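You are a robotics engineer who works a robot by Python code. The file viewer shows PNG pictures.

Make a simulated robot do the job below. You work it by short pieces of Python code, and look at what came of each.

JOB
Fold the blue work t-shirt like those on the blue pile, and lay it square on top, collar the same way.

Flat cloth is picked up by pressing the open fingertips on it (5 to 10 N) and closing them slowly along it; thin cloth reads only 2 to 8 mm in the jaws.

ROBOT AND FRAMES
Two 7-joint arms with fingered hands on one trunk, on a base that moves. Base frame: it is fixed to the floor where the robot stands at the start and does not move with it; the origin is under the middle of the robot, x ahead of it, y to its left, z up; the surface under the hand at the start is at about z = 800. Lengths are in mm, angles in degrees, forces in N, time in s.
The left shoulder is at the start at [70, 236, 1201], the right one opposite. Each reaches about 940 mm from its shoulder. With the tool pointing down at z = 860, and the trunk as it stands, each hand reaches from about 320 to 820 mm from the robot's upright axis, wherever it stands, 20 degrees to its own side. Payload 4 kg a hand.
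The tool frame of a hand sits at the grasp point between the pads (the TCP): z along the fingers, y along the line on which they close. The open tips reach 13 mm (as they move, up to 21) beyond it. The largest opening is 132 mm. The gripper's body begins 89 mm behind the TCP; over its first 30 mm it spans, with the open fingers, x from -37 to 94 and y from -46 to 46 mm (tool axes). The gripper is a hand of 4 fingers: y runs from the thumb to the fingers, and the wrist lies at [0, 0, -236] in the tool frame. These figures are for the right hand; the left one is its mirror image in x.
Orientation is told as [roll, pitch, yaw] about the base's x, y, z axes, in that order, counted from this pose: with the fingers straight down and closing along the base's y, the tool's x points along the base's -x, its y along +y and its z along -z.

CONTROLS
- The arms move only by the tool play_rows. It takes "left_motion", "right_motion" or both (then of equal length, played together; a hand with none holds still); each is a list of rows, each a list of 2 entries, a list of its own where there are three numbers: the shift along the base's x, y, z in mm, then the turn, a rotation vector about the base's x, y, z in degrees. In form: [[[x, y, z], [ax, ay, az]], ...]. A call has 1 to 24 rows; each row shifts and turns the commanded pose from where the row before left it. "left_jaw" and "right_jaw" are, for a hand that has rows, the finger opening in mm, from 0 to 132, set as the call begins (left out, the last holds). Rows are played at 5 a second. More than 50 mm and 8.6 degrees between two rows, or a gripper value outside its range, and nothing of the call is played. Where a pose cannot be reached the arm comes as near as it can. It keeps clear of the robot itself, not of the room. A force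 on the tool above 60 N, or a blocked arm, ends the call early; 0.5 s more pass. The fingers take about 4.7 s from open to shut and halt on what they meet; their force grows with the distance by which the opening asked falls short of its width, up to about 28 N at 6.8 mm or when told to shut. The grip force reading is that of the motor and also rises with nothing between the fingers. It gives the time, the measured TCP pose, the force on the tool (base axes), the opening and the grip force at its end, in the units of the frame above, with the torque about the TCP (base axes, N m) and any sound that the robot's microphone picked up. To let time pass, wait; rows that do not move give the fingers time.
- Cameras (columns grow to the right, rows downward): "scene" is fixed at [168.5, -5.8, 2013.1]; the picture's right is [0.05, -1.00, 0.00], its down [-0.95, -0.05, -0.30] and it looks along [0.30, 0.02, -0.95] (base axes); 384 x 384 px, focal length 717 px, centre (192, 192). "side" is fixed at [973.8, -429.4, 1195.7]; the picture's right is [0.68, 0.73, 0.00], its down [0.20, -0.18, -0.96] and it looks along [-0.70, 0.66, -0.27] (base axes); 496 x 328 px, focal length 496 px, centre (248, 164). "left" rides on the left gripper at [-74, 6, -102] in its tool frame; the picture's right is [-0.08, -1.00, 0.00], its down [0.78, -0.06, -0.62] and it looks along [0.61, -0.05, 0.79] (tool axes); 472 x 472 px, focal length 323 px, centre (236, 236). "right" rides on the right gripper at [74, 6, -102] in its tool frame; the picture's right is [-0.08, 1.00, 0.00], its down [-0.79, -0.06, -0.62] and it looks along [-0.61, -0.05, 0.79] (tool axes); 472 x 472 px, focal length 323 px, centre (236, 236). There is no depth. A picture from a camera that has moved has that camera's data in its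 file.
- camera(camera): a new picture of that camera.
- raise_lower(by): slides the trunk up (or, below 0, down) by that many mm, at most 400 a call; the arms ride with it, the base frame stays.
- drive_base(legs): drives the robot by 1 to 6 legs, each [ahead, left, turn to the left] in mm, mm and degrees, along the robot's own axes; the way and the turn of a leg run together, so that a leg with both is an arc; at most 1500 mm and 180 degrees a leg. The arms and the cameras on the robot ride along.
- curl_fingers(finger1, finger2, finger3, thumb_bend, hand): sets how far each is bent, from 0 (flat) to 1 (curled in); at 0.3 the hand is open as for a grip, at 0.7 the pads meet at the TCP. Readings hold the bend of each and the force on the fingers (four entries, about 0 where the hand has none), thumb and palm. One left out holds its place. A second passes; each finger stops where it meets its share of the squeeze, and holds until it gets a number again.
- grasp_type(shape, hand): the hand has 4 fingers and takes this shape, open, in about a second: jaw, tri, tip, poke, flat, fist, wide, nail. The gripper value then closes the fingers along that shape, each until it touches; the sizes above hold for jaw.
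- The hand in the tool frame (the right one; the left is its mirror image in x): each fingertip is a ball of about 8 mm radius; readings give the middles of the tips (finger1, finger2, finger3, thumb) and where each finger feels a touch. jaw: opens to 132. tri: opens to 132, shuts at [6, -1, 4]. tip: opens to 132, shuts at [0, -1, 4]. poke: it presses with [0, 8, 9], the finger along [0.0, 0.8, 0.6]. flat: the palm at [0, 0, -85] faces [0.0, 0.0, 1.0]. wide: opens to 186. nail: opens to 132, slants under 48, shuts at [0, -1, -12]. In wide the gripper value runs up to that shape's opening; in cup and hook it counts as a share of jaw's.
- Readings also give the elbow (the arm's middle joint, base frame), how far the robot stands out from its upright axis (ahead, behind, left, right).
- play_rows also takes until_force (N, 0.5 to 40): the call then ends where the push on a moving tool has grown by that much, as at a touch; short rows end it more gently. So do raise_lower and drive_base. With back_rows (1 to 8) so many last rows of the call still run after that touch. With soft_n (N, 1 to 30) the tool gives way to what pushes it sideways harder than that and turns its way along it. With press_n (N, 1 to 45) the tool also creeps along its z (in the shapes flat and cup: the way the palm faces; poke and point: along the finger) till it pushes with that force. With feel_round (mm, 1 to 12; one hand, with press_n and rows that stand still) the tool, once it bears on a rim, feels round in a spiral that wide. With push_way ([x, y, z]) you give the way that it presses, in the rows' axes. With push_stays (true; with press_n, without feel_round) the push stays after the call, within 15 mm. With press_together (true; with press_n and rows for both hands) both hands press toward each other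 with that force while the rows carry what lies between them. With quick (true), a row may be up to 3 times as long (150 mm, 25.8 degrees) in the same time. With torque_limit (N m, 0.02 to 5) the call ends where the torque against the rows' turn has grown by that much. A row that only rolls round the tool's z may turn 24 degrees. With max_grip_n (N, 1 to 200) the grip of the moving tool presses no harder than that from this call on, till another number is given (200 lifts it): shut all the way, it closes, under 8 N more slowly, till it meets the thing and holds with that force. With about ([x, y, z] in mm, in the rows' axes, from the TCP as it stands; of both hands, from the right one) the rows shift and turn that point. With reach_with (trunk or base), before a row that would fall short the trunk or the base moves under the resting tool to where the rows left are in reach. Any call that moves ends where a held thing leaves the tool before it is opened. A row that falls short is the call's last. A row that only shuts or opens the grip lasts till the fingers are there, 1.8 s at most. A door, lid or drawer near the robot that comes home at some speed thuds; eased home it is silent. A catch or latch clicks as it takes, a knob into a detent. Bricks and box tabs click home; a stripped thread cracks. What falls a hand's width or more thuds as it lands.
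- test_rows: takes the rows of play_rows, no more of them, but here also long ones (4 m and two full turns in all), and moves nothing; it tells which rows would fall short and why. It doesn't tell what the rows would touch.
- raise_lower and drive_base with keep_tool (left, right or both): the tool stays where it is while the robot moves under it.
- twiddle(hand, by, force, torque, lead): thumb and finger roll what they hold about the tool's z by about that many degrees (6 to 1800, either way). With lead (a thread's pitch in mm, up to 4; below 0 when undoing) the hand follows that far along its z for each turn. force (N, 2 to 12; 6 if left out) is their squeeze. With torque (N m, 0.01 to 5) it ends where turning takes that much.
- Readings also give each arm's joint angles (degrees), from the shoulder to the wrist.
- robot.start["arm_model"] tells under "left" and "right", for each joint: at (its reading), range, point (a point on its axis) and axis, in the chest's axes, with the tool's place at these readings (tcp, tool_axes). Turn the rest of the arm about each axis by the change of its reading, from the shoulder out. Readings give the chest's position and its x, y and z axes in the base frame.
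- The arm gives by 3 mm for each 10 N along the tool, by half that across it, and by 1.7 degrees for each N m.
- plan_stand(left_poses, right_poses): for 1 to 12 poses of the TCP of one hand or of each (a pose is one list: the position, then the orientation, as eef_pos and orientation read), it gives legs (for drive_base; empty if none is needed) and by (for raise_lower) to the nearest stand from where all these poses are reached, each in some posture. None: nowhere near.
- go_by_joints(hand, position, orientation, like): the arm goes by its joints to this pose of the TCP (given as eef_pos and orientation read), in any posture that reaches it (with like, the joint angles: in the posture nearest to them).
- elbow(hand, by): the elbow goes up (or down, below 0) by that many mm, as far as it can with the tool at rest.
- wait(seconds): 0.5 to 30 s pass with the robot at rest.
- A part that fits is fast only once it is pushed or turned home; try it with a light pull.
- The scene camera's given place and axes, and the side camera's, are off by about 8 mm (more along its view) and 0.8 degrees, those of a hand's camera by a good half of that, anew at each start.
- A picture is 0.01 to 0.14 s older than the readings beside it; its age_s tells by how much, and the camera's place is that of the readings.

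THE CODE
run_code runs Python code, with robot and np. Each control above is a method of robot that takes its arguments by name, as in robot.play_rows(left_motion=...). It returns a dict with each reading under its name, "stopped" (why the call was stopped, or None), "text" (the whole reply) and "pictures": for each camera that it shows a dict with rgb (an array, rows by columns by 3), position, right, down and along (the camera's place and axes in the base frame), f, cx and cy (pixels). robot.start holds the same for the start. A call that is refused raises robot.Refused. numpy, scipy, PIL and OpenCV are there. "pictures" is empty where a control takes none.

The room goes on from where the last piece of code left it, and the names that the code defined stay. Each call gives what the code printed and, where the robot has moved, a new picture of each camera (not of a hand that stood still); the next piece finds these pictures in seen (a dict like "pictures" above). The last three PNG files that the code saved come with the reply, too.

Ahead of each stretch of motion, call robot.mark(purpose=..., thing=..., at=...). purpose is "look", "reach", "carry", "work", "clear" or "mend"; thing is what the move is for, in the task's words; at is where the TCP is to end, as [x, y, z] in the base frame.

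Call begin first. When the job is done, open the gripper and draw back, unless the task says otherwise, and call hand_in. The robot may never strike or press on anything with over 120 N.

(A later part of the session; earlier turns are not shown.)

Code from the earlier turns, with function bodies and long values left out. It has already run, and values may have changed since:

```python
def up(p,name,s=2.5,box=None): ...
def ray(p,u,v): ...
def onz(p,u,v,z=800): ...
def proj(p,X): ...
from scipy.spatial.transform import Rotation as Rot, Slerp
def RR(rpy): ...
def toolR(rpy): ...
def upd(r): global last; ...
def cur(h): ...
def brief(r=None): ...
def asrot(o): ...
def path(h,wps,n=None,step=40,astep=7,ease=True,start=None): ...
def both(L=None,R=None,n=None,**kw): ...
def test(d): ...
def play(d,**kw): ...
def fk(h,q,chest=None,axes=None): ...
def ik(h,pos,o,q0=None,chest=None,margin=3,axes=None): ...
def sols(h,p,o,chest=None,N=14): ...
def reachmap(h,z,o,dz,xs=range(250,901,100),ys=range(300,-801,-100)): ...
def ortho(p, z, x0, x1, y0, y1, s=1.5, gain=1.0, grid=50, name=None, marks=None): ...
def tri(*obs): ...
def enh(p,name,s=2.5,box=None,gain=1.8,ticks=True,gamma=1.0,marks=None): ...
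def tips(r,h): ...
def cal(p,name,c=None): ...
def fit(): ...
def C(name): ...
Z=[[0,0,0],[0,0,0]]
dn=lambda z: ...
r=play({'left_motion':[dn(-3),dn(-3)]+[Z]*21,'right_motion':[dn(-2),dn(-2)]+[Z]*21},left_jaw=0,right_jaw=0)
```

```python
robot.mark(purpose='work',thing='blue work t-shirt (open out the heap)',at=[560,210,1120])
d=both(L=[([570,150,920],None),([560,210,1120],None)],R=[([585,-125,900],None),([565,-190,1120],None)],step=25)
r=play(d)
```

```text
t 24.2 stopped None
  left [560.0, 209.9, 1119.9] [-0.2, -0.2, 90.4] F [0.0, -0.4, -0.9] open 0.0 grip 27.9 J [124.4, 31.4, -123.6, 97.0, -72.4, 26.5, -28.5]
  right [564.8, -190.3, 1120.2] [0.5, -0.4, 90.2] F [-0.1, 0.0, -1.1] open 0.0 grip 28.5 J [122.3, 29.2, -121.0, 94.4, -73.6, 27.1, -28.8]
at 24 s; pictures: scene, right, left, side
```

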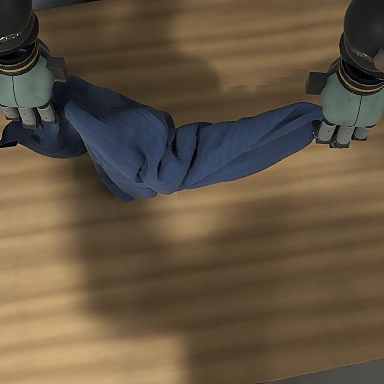

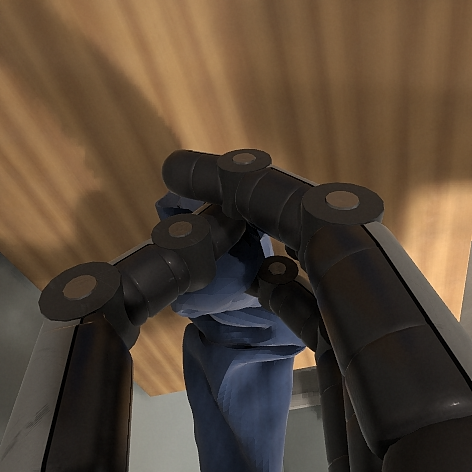

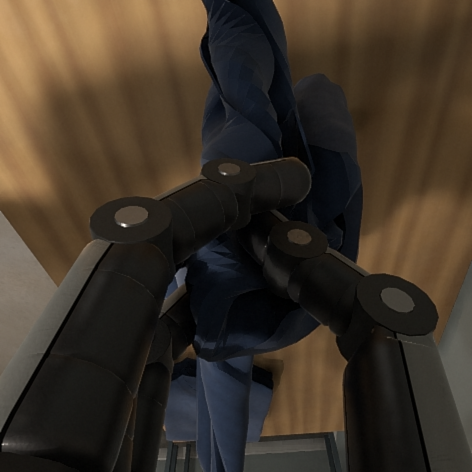

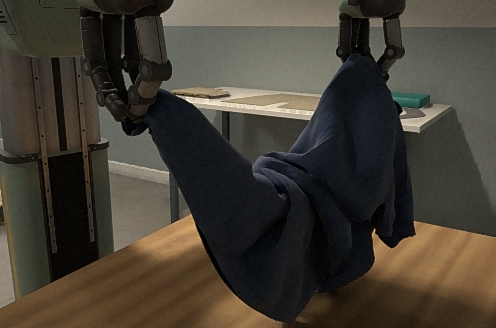

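```python
enh(C('side'),'a.png',3.5,(100,30,440,328),3.2,gamma=0.9)
enh(C('scene'),'b.png',3.2,(0,40,384,230),2.2)
enh(C('left'),'c.png',2.2,(80,0,440,472),3.0,gamma=0.9)
```

```text
at 24 s; pictures: a.png, b.png, c.png
```

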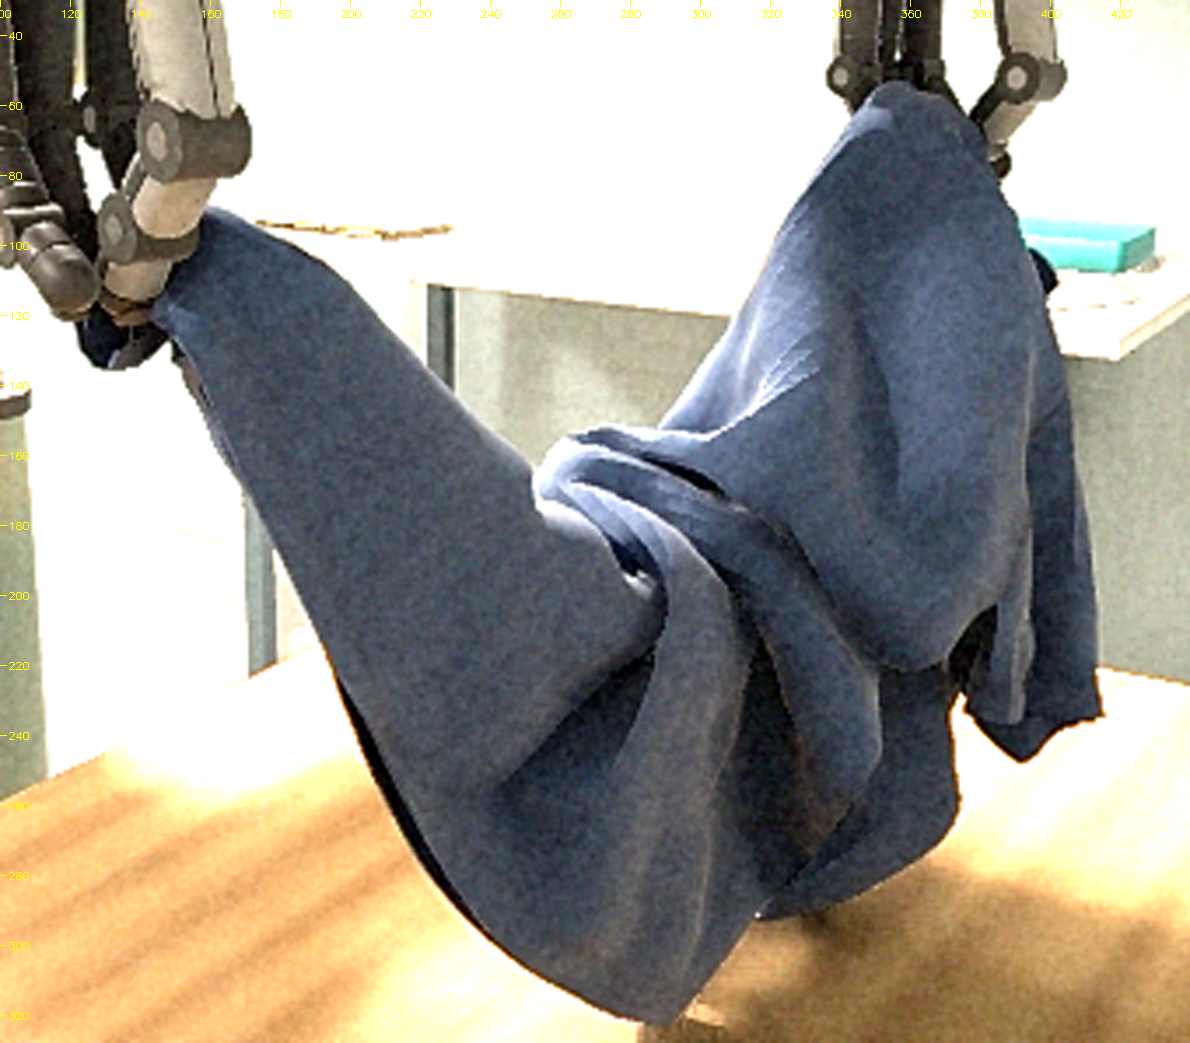

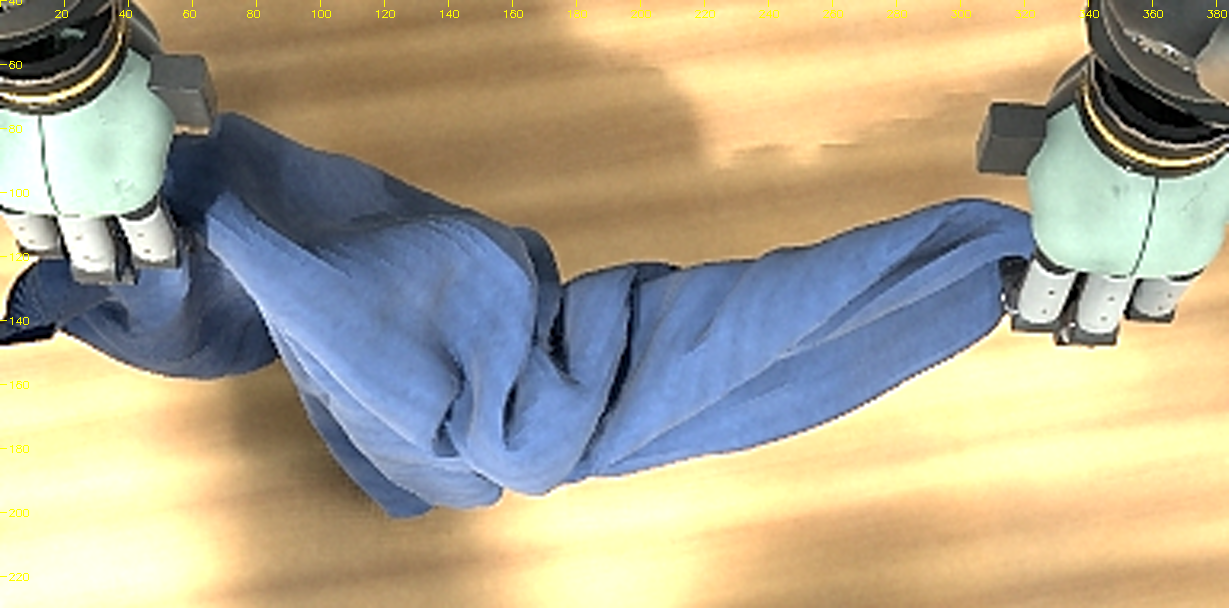

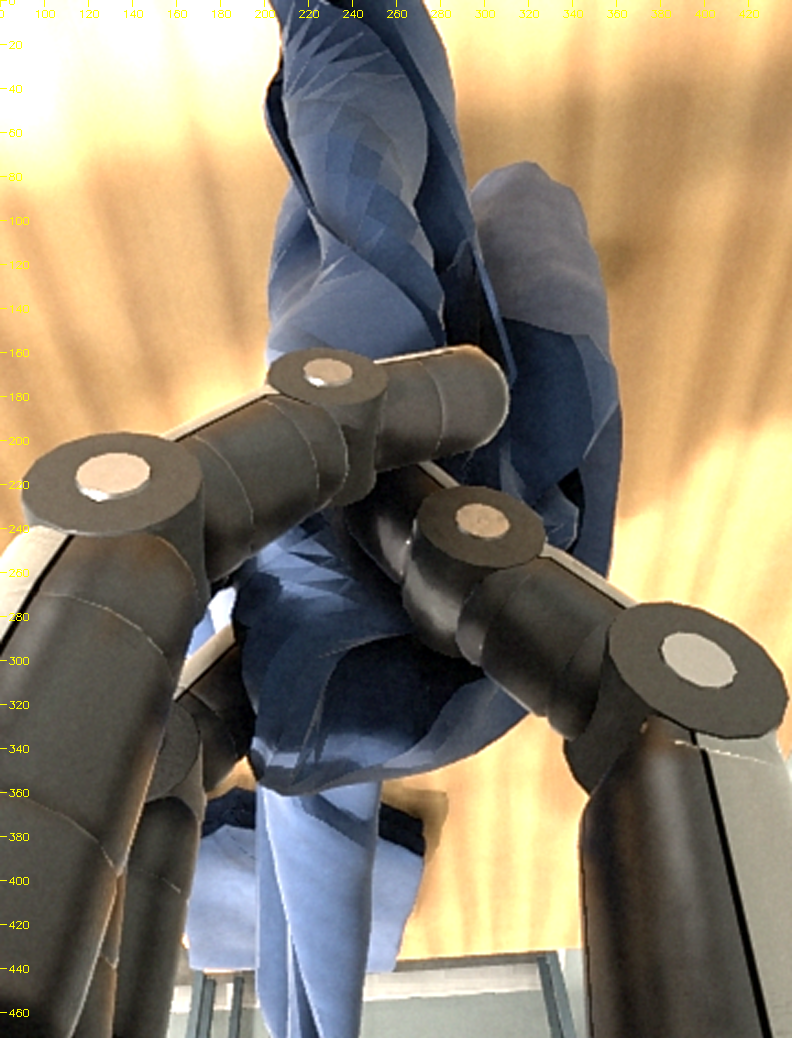

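```python
robot.mark(purpose='work',thing='blue work t-shirt (open out the heap)',at=[560,310,1150])
d=both(L=[([560,310,1150],None)],R=[([565,-290,1150],None)],step=10)
r=play(d,until_force=3)
enh(C('side'),'a.png',2.5,None,3.0,gamma=0.9)
enh(C('scene'),'b.png',3.2,(0,40,384,230),2.2)
```

```text
t 29.8 stopped stopped in row 13 (right hand): the force on the tool changed by as much as was asked; the commanded pose now lies on the row's line, as far along as the tool got
  left [560.5, 308.1, 1149.5] [-0.1, -0.2, 90.3] F [-0.1, -2.7, -0.5] open 0.0 grip 28.0 J [129.9, 40.3, -128.5, 93.9, -77.6, 28.2, -43.2]
  right [565.1, -287.0, 1149.1] [0.5, -0.4, 90.3] F [0.1, 2.5, -0.8] open 0.0 grip 27.6 J [129.9, 37.2, -129.4, 93.0, -75.5, 30.4, -41.5]
at 30 s; pictures: scene, right, left, side, a.png, b.png
```

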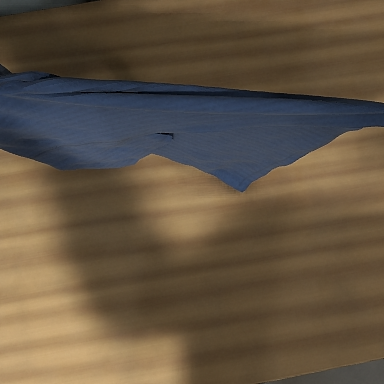

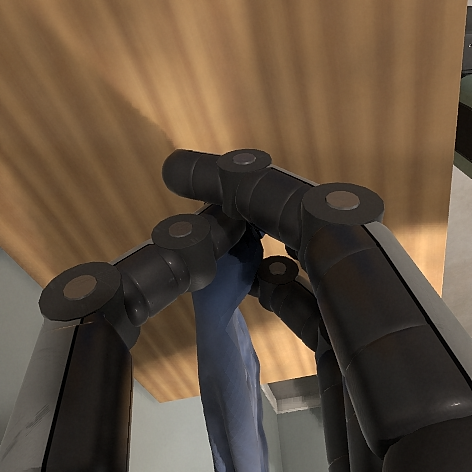

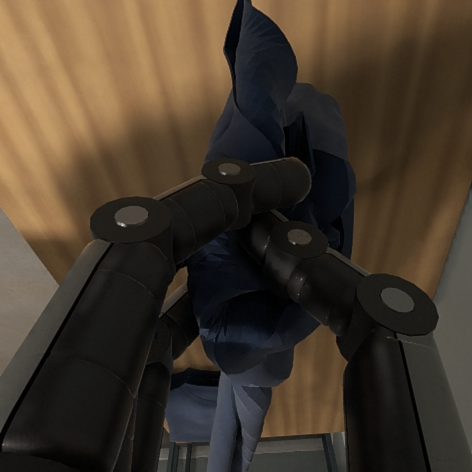

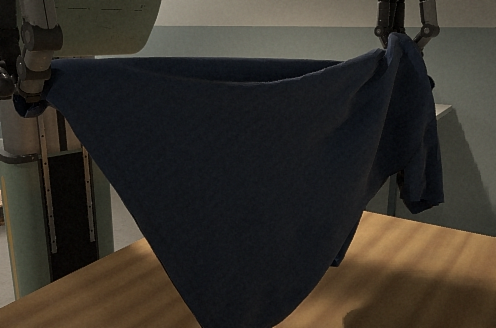

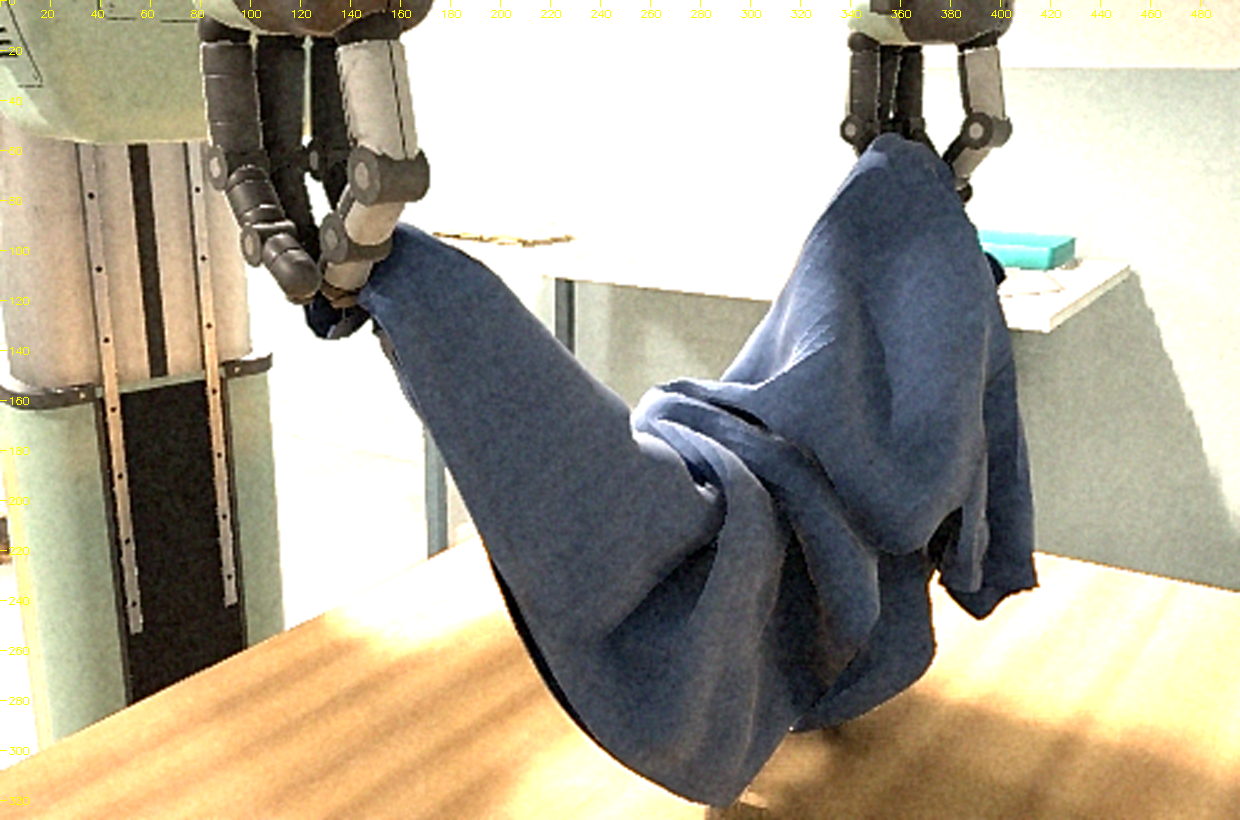

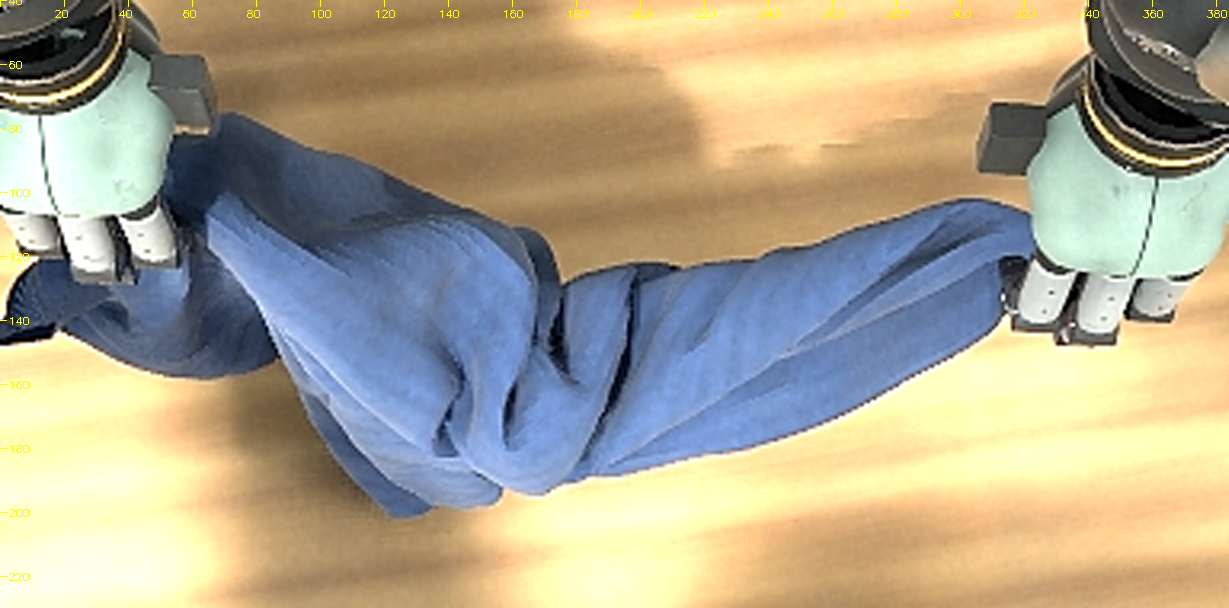

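```python
def snap(name,n=1):
    acc=[]
    for i in range(n):
        p=robot.camera(camera=name)['pictures'][name]; acc.append(p['rgb'].astype(float))
    p=dict(p); p['rgb']=np.mean(acc,0).astype(np.float32) if n>1 else p['rgb']
    return cal(p,name)
enh(C('side'),'a.png',2.5,None,3.6,gamma=0.9)
enh(C('scene'),'b.png',3.2,(0,40,384,230),2.4)
enh(C('left'),'c.png',2.2,(80,0,440,472),3.0,gamma=0.9)
```

```text
at 30 s; pictures: a.png, b.png, c.png
```

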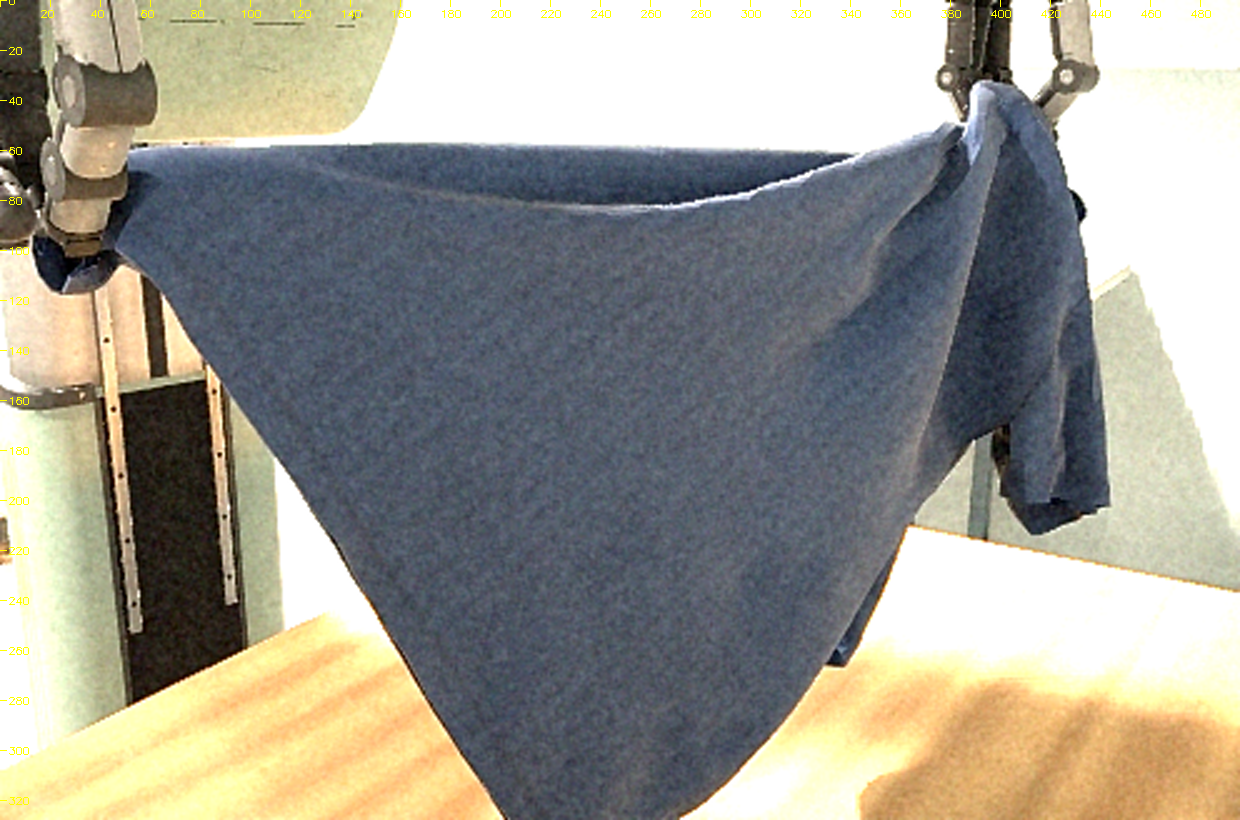

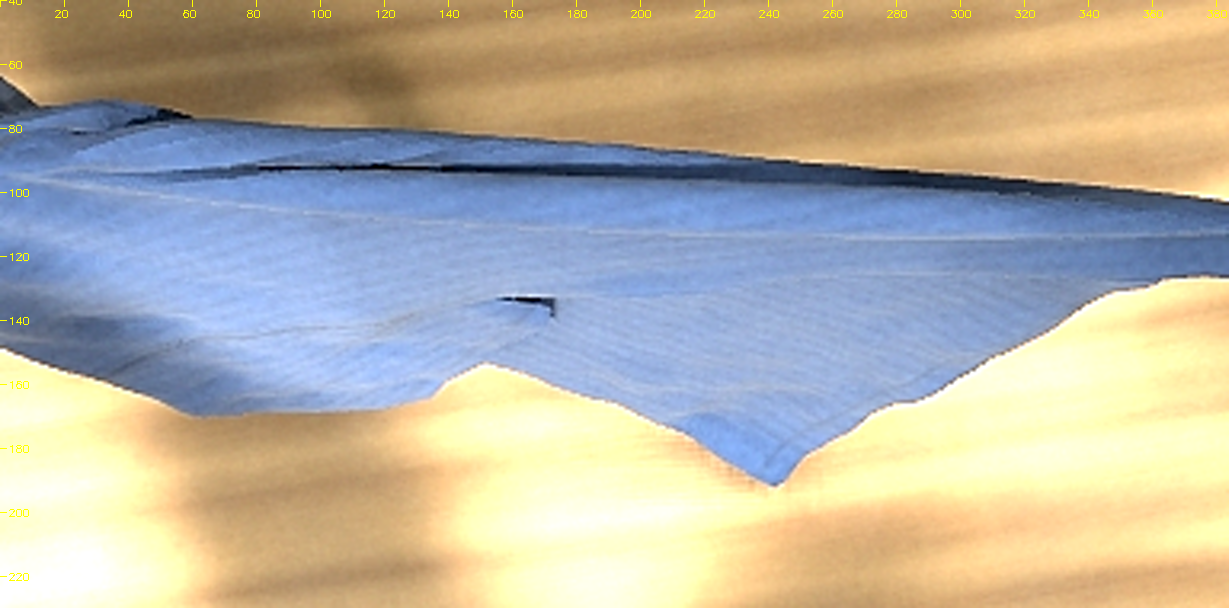

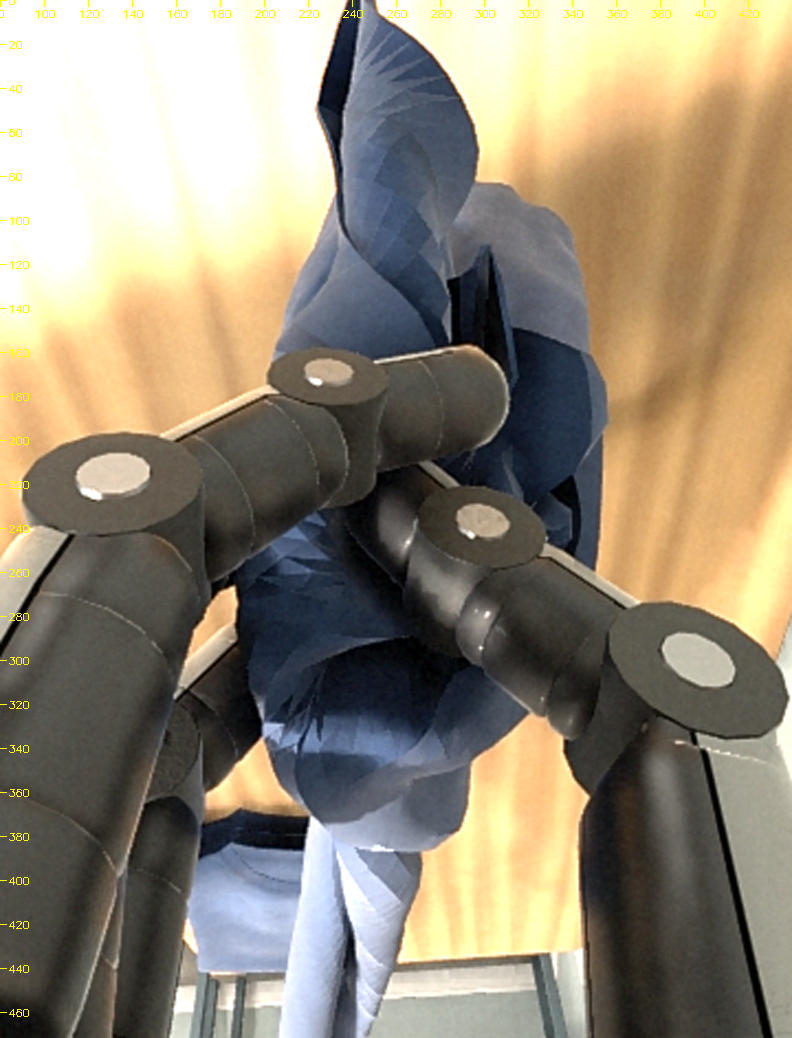

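```python
def ori(yaw,fwd=0,left=0): return Rot.from_rotvec([left,-fwd,0],degrees=True)*RR([0,0,yaw])
yl,yr=325,-262
d=both(L=[([470,318,1200],ori(90,10)),([390,yl,1170],ori(90,15)),([500,yl,1010],ori(90,15)),([640,yl,880],ori(90,15)),([725,yl,845],ori(90,15))],
       R=[([470,-272,1200],ori(90,10)),([390,yr,1170],ori(90,15)),([500,yr,1010],ori(90,15)),([640,yr,880],ori(90,15)),([725,yr,845],ori(90,15))],step=30)
r=test(d); print(len(d['left_motion']))
```

```text
right hand would fall short: row 4 (row 4: joint 4 at its end (1 is at the shoulder); short by 8.0 mm and 0.0 degrees; another posture of the arm reaches the last pose; with reach_with the robot looks for a place from which the rows are in reach)
left fingertips at the last pose, as now bent (base frame): [[736.0, 348.0, 850.0], [716.0, 325.0, 834.0], [731.0, 302.0, 845.0], [731.0, 325.0, 845.0]]
right fingertips at the last pose, as now bent (base frame): [[737.0, -285.0, 850.0], [715.0, -262.0, 834.0], [728.0, -239.0, 845.0], [729.0, -262.0, 845.0]]
25
at 31 s; pictures: scene, side
```

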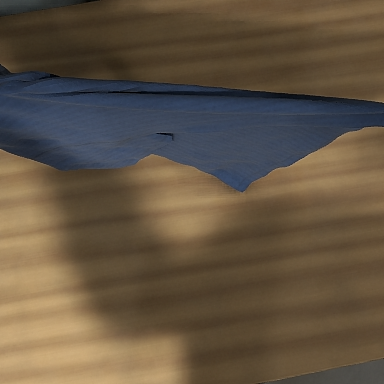

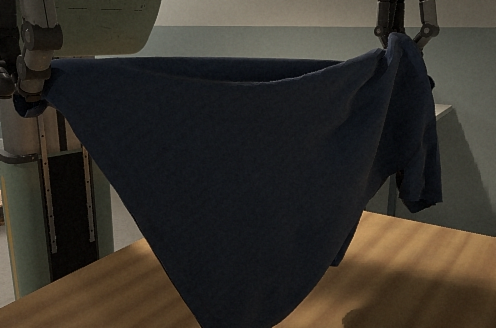

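```python
yl,yr=270,-318
d=both(L=[([490,290,1185],ori(90,3)),([440,yl,1150],ori(90,5)),([530,yl,1000],ori(90,8)),([650,yl,880],ori(90,13)),([725,yl,845],ori(90,15))],
       R=[([490,-300,1185],ori(90,3)),([440,yr,1150],ori(90,5)),([530,yr,1000],ori(90,8)),([650,yr,880],ori(90,13)),([725,yr,845],ori(90,15))],step=30)
r=test(d); print(len(d['left_motion']))
if 'short' not in r['text']:
    robot.mark(purpose='work',thing='blue work t-shirt (lay it out)',at=[725,yl,845])
    r=play(d)
```

```text
every row is in reach
left fingertips at the last pose, as now bent (base frame): [[736.0, 293.0, 850.0], [716.0, 270.0, 835.0], [731.0, 247.0, 845.0], [731.0, 270.0, 845.0]]
right fingertips at the last pose, as now bent (base frame): [[737.0, -341.0, 850.0], [715.0, -318.0, 834.0], [728.0, -295.0, 846.0], [729.0, -318.0, 845.0]]
22
t 36.1 stopped None
  left [724.3, 270.2, 844.5] [-14.8, 0.0, 89.9] F [-0.5, -1.4, -0.1] open 0.0 grip 27.9 J [85.7, 22.2, -125.6, 53.0, -44.5, 8.4, -49.8]
  right [725.6, -317.8, 845.1] [-15.0, 0.2, 90.1] F [-0.1, 1.2, -0.5] open 0.0 grip 27.9 J [84.1, 26.3, -122.1, 50.4, -45.6, 8.7, -56.8]
at 36 s; pictures: scene, right, left, side
```

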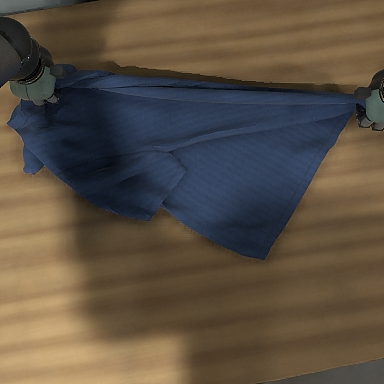

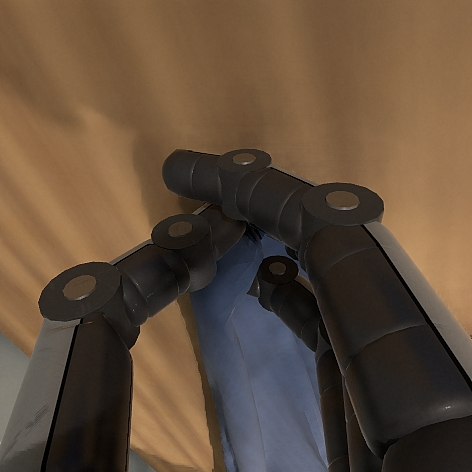

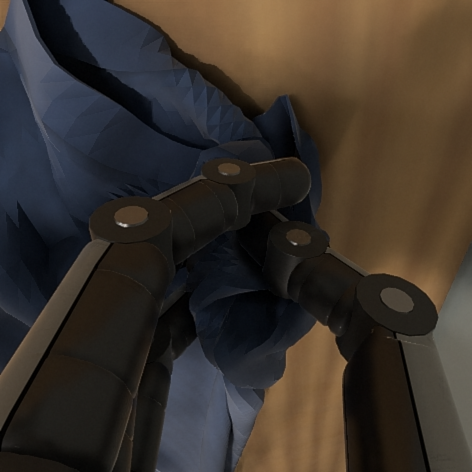

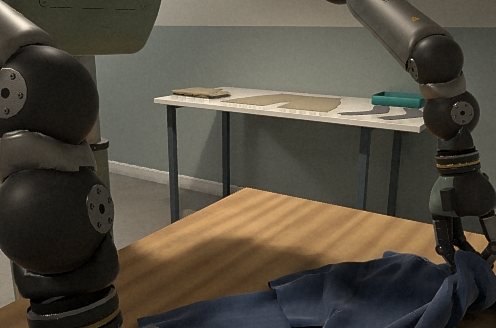

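```python
sc=snap('scene',4)
ortho(sc,808,350,830,-350,380,s=1.7,gain=2.4,name='a.png')
enh(C('left'),'b.png',2.2,None,2.6,gamma=0.9)
enh(C('side'),'c.png',3.4,(130,220,496,328),3.2,gamma=0.9)
```

```text
at 37 s; pictures: a.png, b.png, c.png
```

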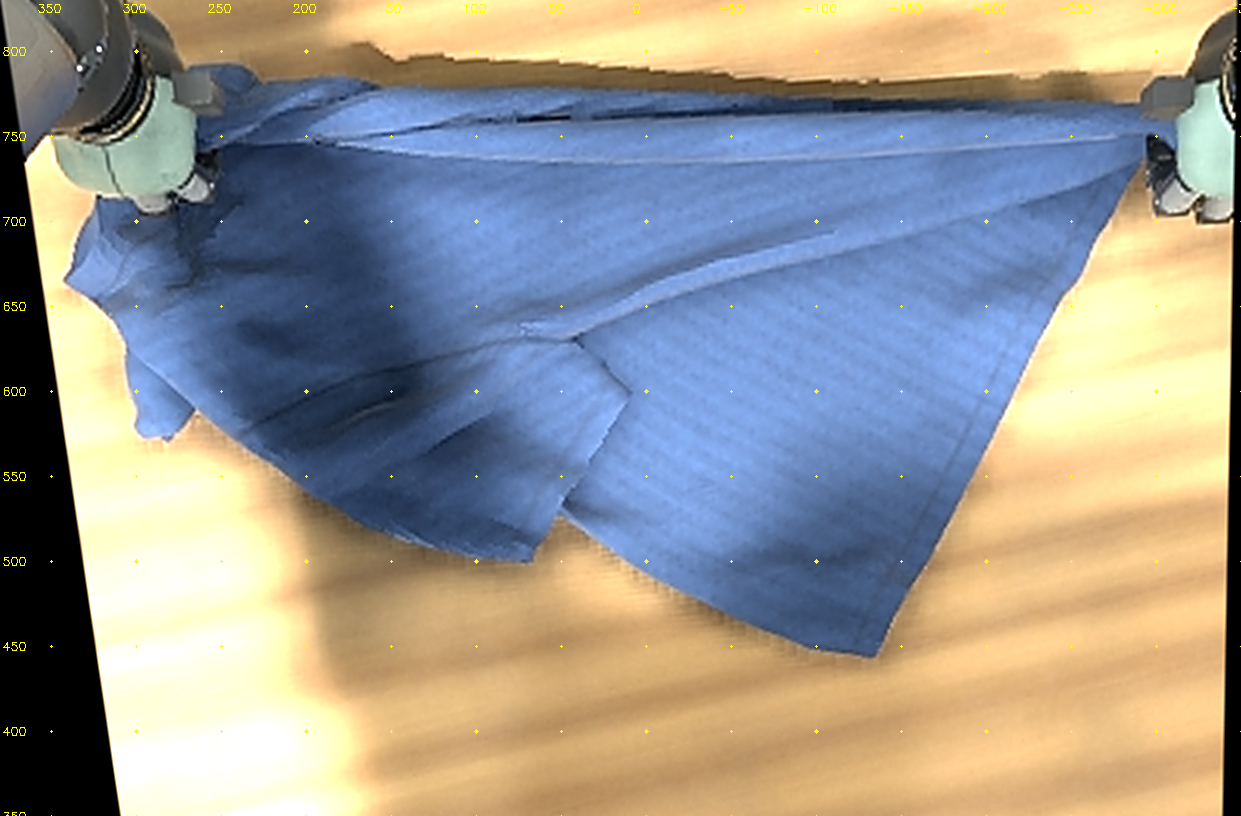

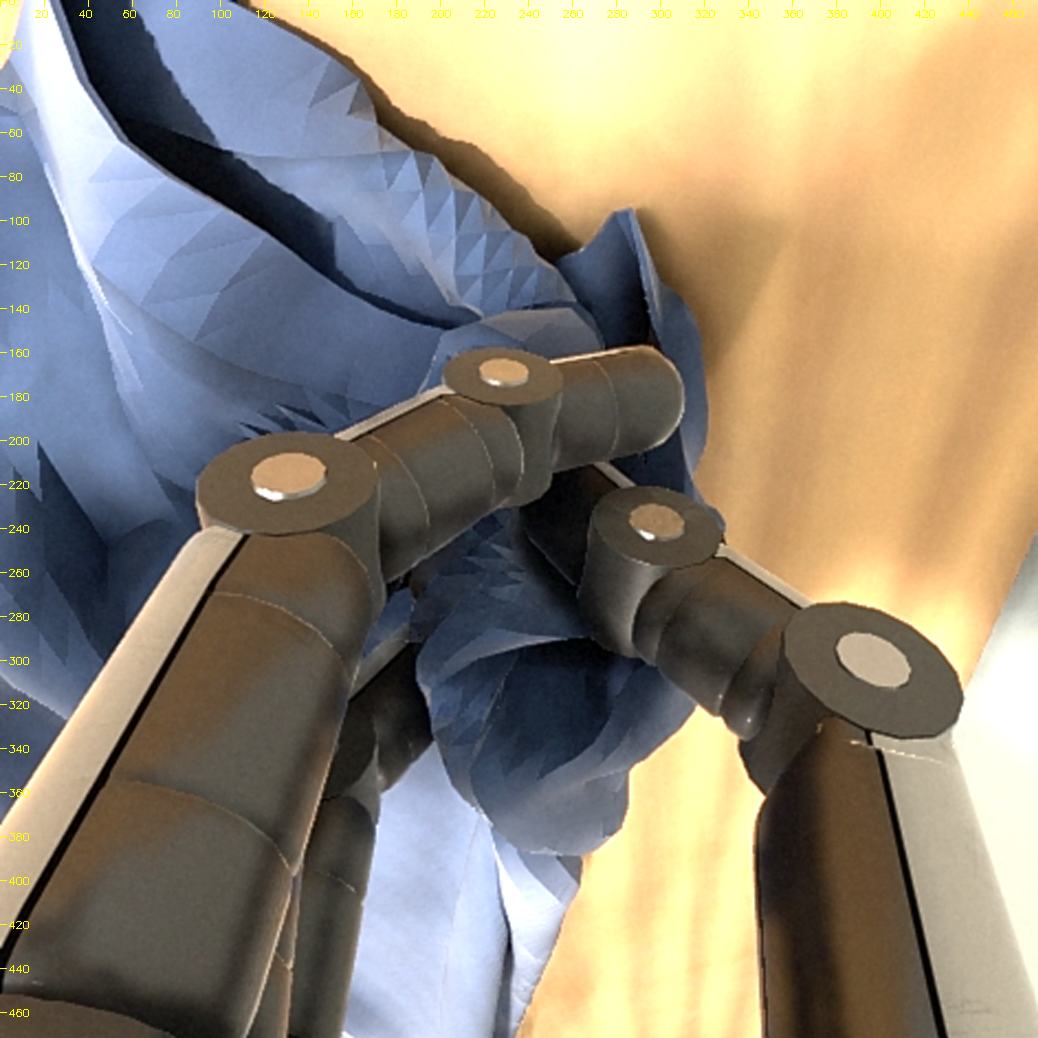

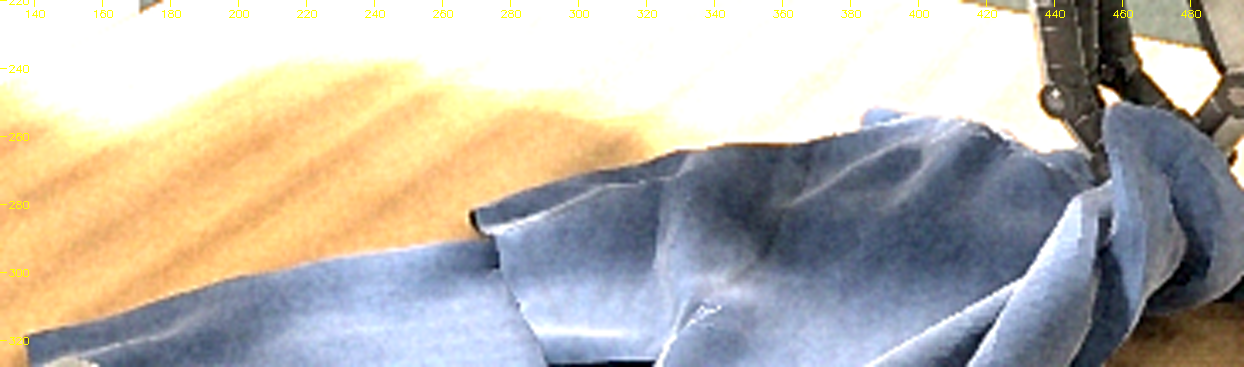

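```python
robot.mark(purpose='clear',thing='blue work t-shirt',at=[722,270,850])
r=play({'left_motion':[Z]*11,'right_motion':[Z]*11},left_jaw=80,right_jaw=70)
d=both(L=[([705,270,930],ori(92,12)),([590,240,950],ori(115))],R=[([705,-318,920],ori(88,12)),([478,-135,930],ori(62))],step=35)
r=test(d)
if 'short' not in r['text']:
    robot.mark(purpose='reach',thing='blue work t-shirt (shoulder and hem corner)',at=[590,240,950])
    r=play(d)
```

```text
t 40.3 stopped None
  left [724.4, 270.1, 844.3] [-14.9, 0.0, 90.0] F [0.0, 0.1, 0.4] open 79.2 grip 0.0 J [85.7, 22.3, -125.5, 53.2, -44.4, 8.2, -49.7]
  right [725.2, -318.6, 844.4] [-15.0, 0.1, 90.0] F [-0.2, -0.2, -0.4] open 69.5 grip 0.1 J [84.1, 26.5, -122.1, 50.6, -45.5, 8.6, -56.7]
every row is in reach
left fingertips at the last pose, as now bent (base frame): [[536.0, 241.0, 945.0], [546.0, 220.0, 945.0], [556.0, 199.0, 945.0], [634.0, 261.0, 948.0]]
right fingertips at the last pose, as now bent (base frame): [[430.0, -135.0, 925.0], [440.0, -115.0, 925.0], [450.0, -94.0, 925.0], [516.0, -156.0, 927.0]]
t 43.5 stopped None
  left [590.0, 239.6, 950.2] [-0.3, 0.1, 115.1] F [0.0, -0.2, 0.1] open 79.2 grip 0.1 J [98.4, 34.0, -116.0, 84.8, -69.1, 8.4, -14.1]
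  right [477.4, -134.7, 931.3] [-0.2, -0.1, 61.8] F [-0.2, -0.1, -0.3] open 69.7 grip 0.2 J [94.7, 30.3, -111.6, 107.9, -70.4, -2.4, 14.6]
at 44 s; pictures: scene, right, left, side
```

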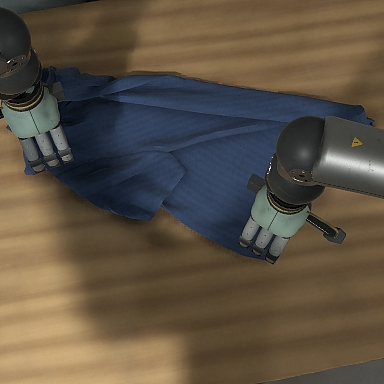

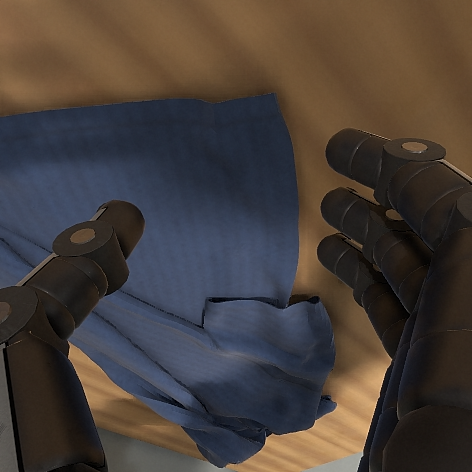

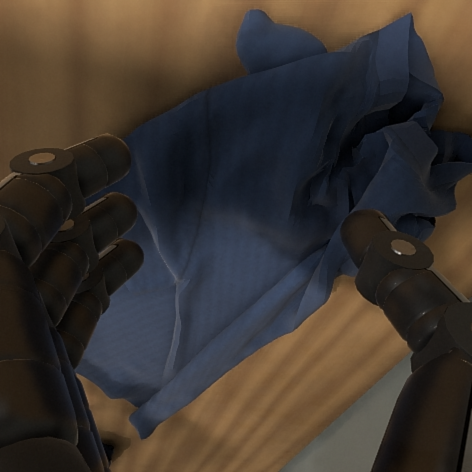

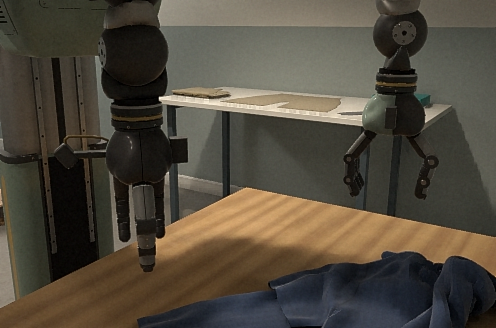

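```python
l=snap('left',3); rr=snap('right',3); sd=C('side')
enh(l,'a.png',3,(90,0,472,330),3.2,gamma=0.85)
enh(rr,'b.png',3,(60,70,380,472),2.6,gamma=0.9)
print('hem corner',onz(rr,275,93,805), tri((rr,275,93),(sc,265.5,260)))
print('seam top',[onz(l,207,91,z) for z in(810,830,850)])
print('collar tip',tri((l,411,13),(sc,7.5,123)))
print('under sleeve tip',tri((l,252,11),(sc,26,171)))
print('armpit',tri((l,180,281),(sc,170,153)))
print('sleeve corner',tri((rr,320,297),(sc,149.5,221),(sd,269,282)))
```

```text
hem corner [ 445.3 -135.8  805. ] (array([ 444.8, -136.2,  805.4]), [0.5, 0.5])
seam top [array([566.2, 240.3, 810. ]), array([565.1, 245.4, 830. ]), array([564.1, 250.6, 850. ])]
collar tip (array([671.2, 348.1, 783.9]), [4.5, 4.5])
under sleeve tip (array([570.3, 294.2, 821.1]), [2.2, 2.2])
armpit (array([631.1,  43. , 798.9]), [1.1, 1.1])
sleeve corner (array([499.4,  67.1, 810.3]), [5.2, 1.8, 4.1])
at 44 s; pictures: a.png, b.png
```

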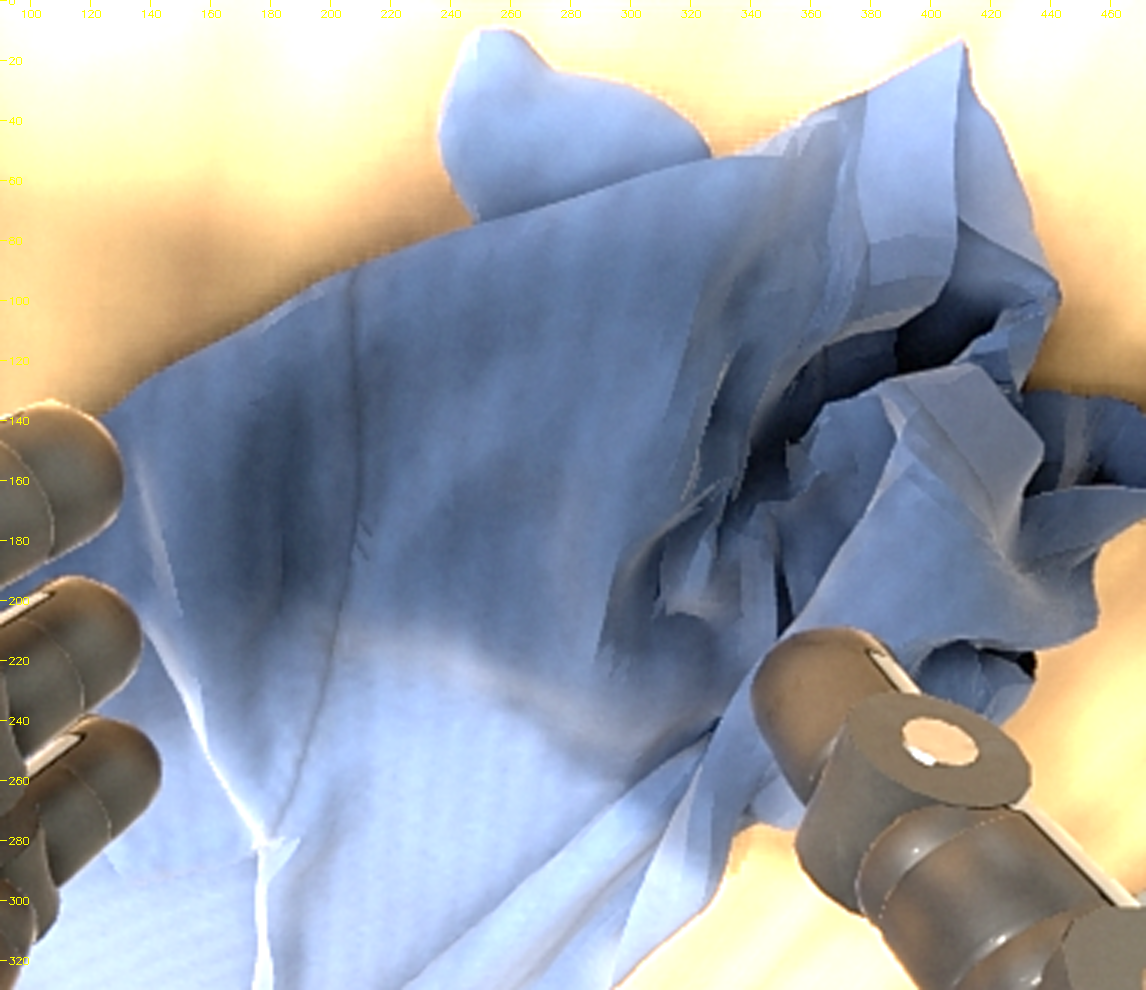

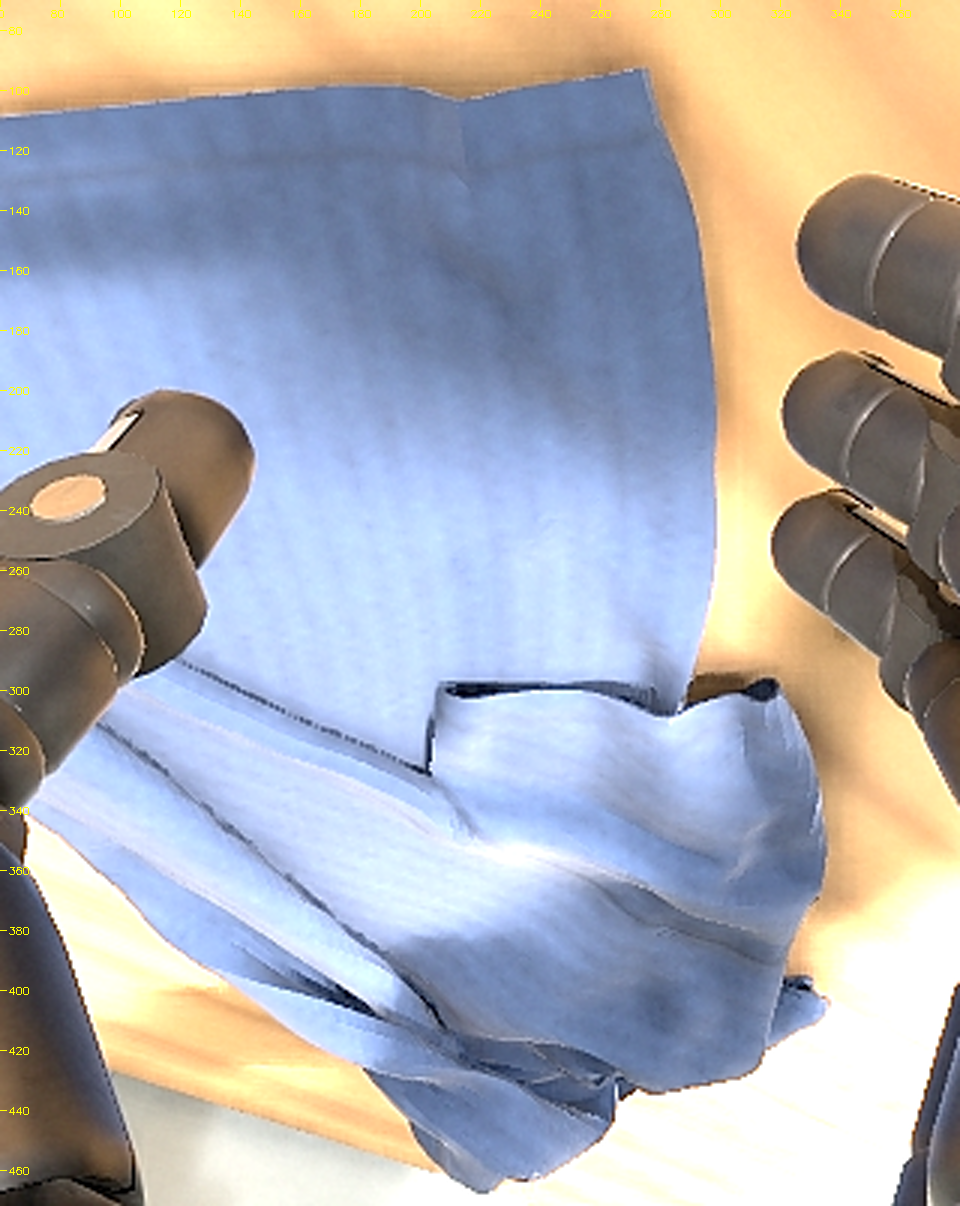

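```python
sc2=snap('scene',6)
ortho(sc2,808,600,850,-350,60,s=3,gain=2.6,name='a.png')
enh(l,'b.png',5,(60,300,260,460),3.0,gamma=0.85)
```

```text
at 44 s; pictures: a.png, b.png
```

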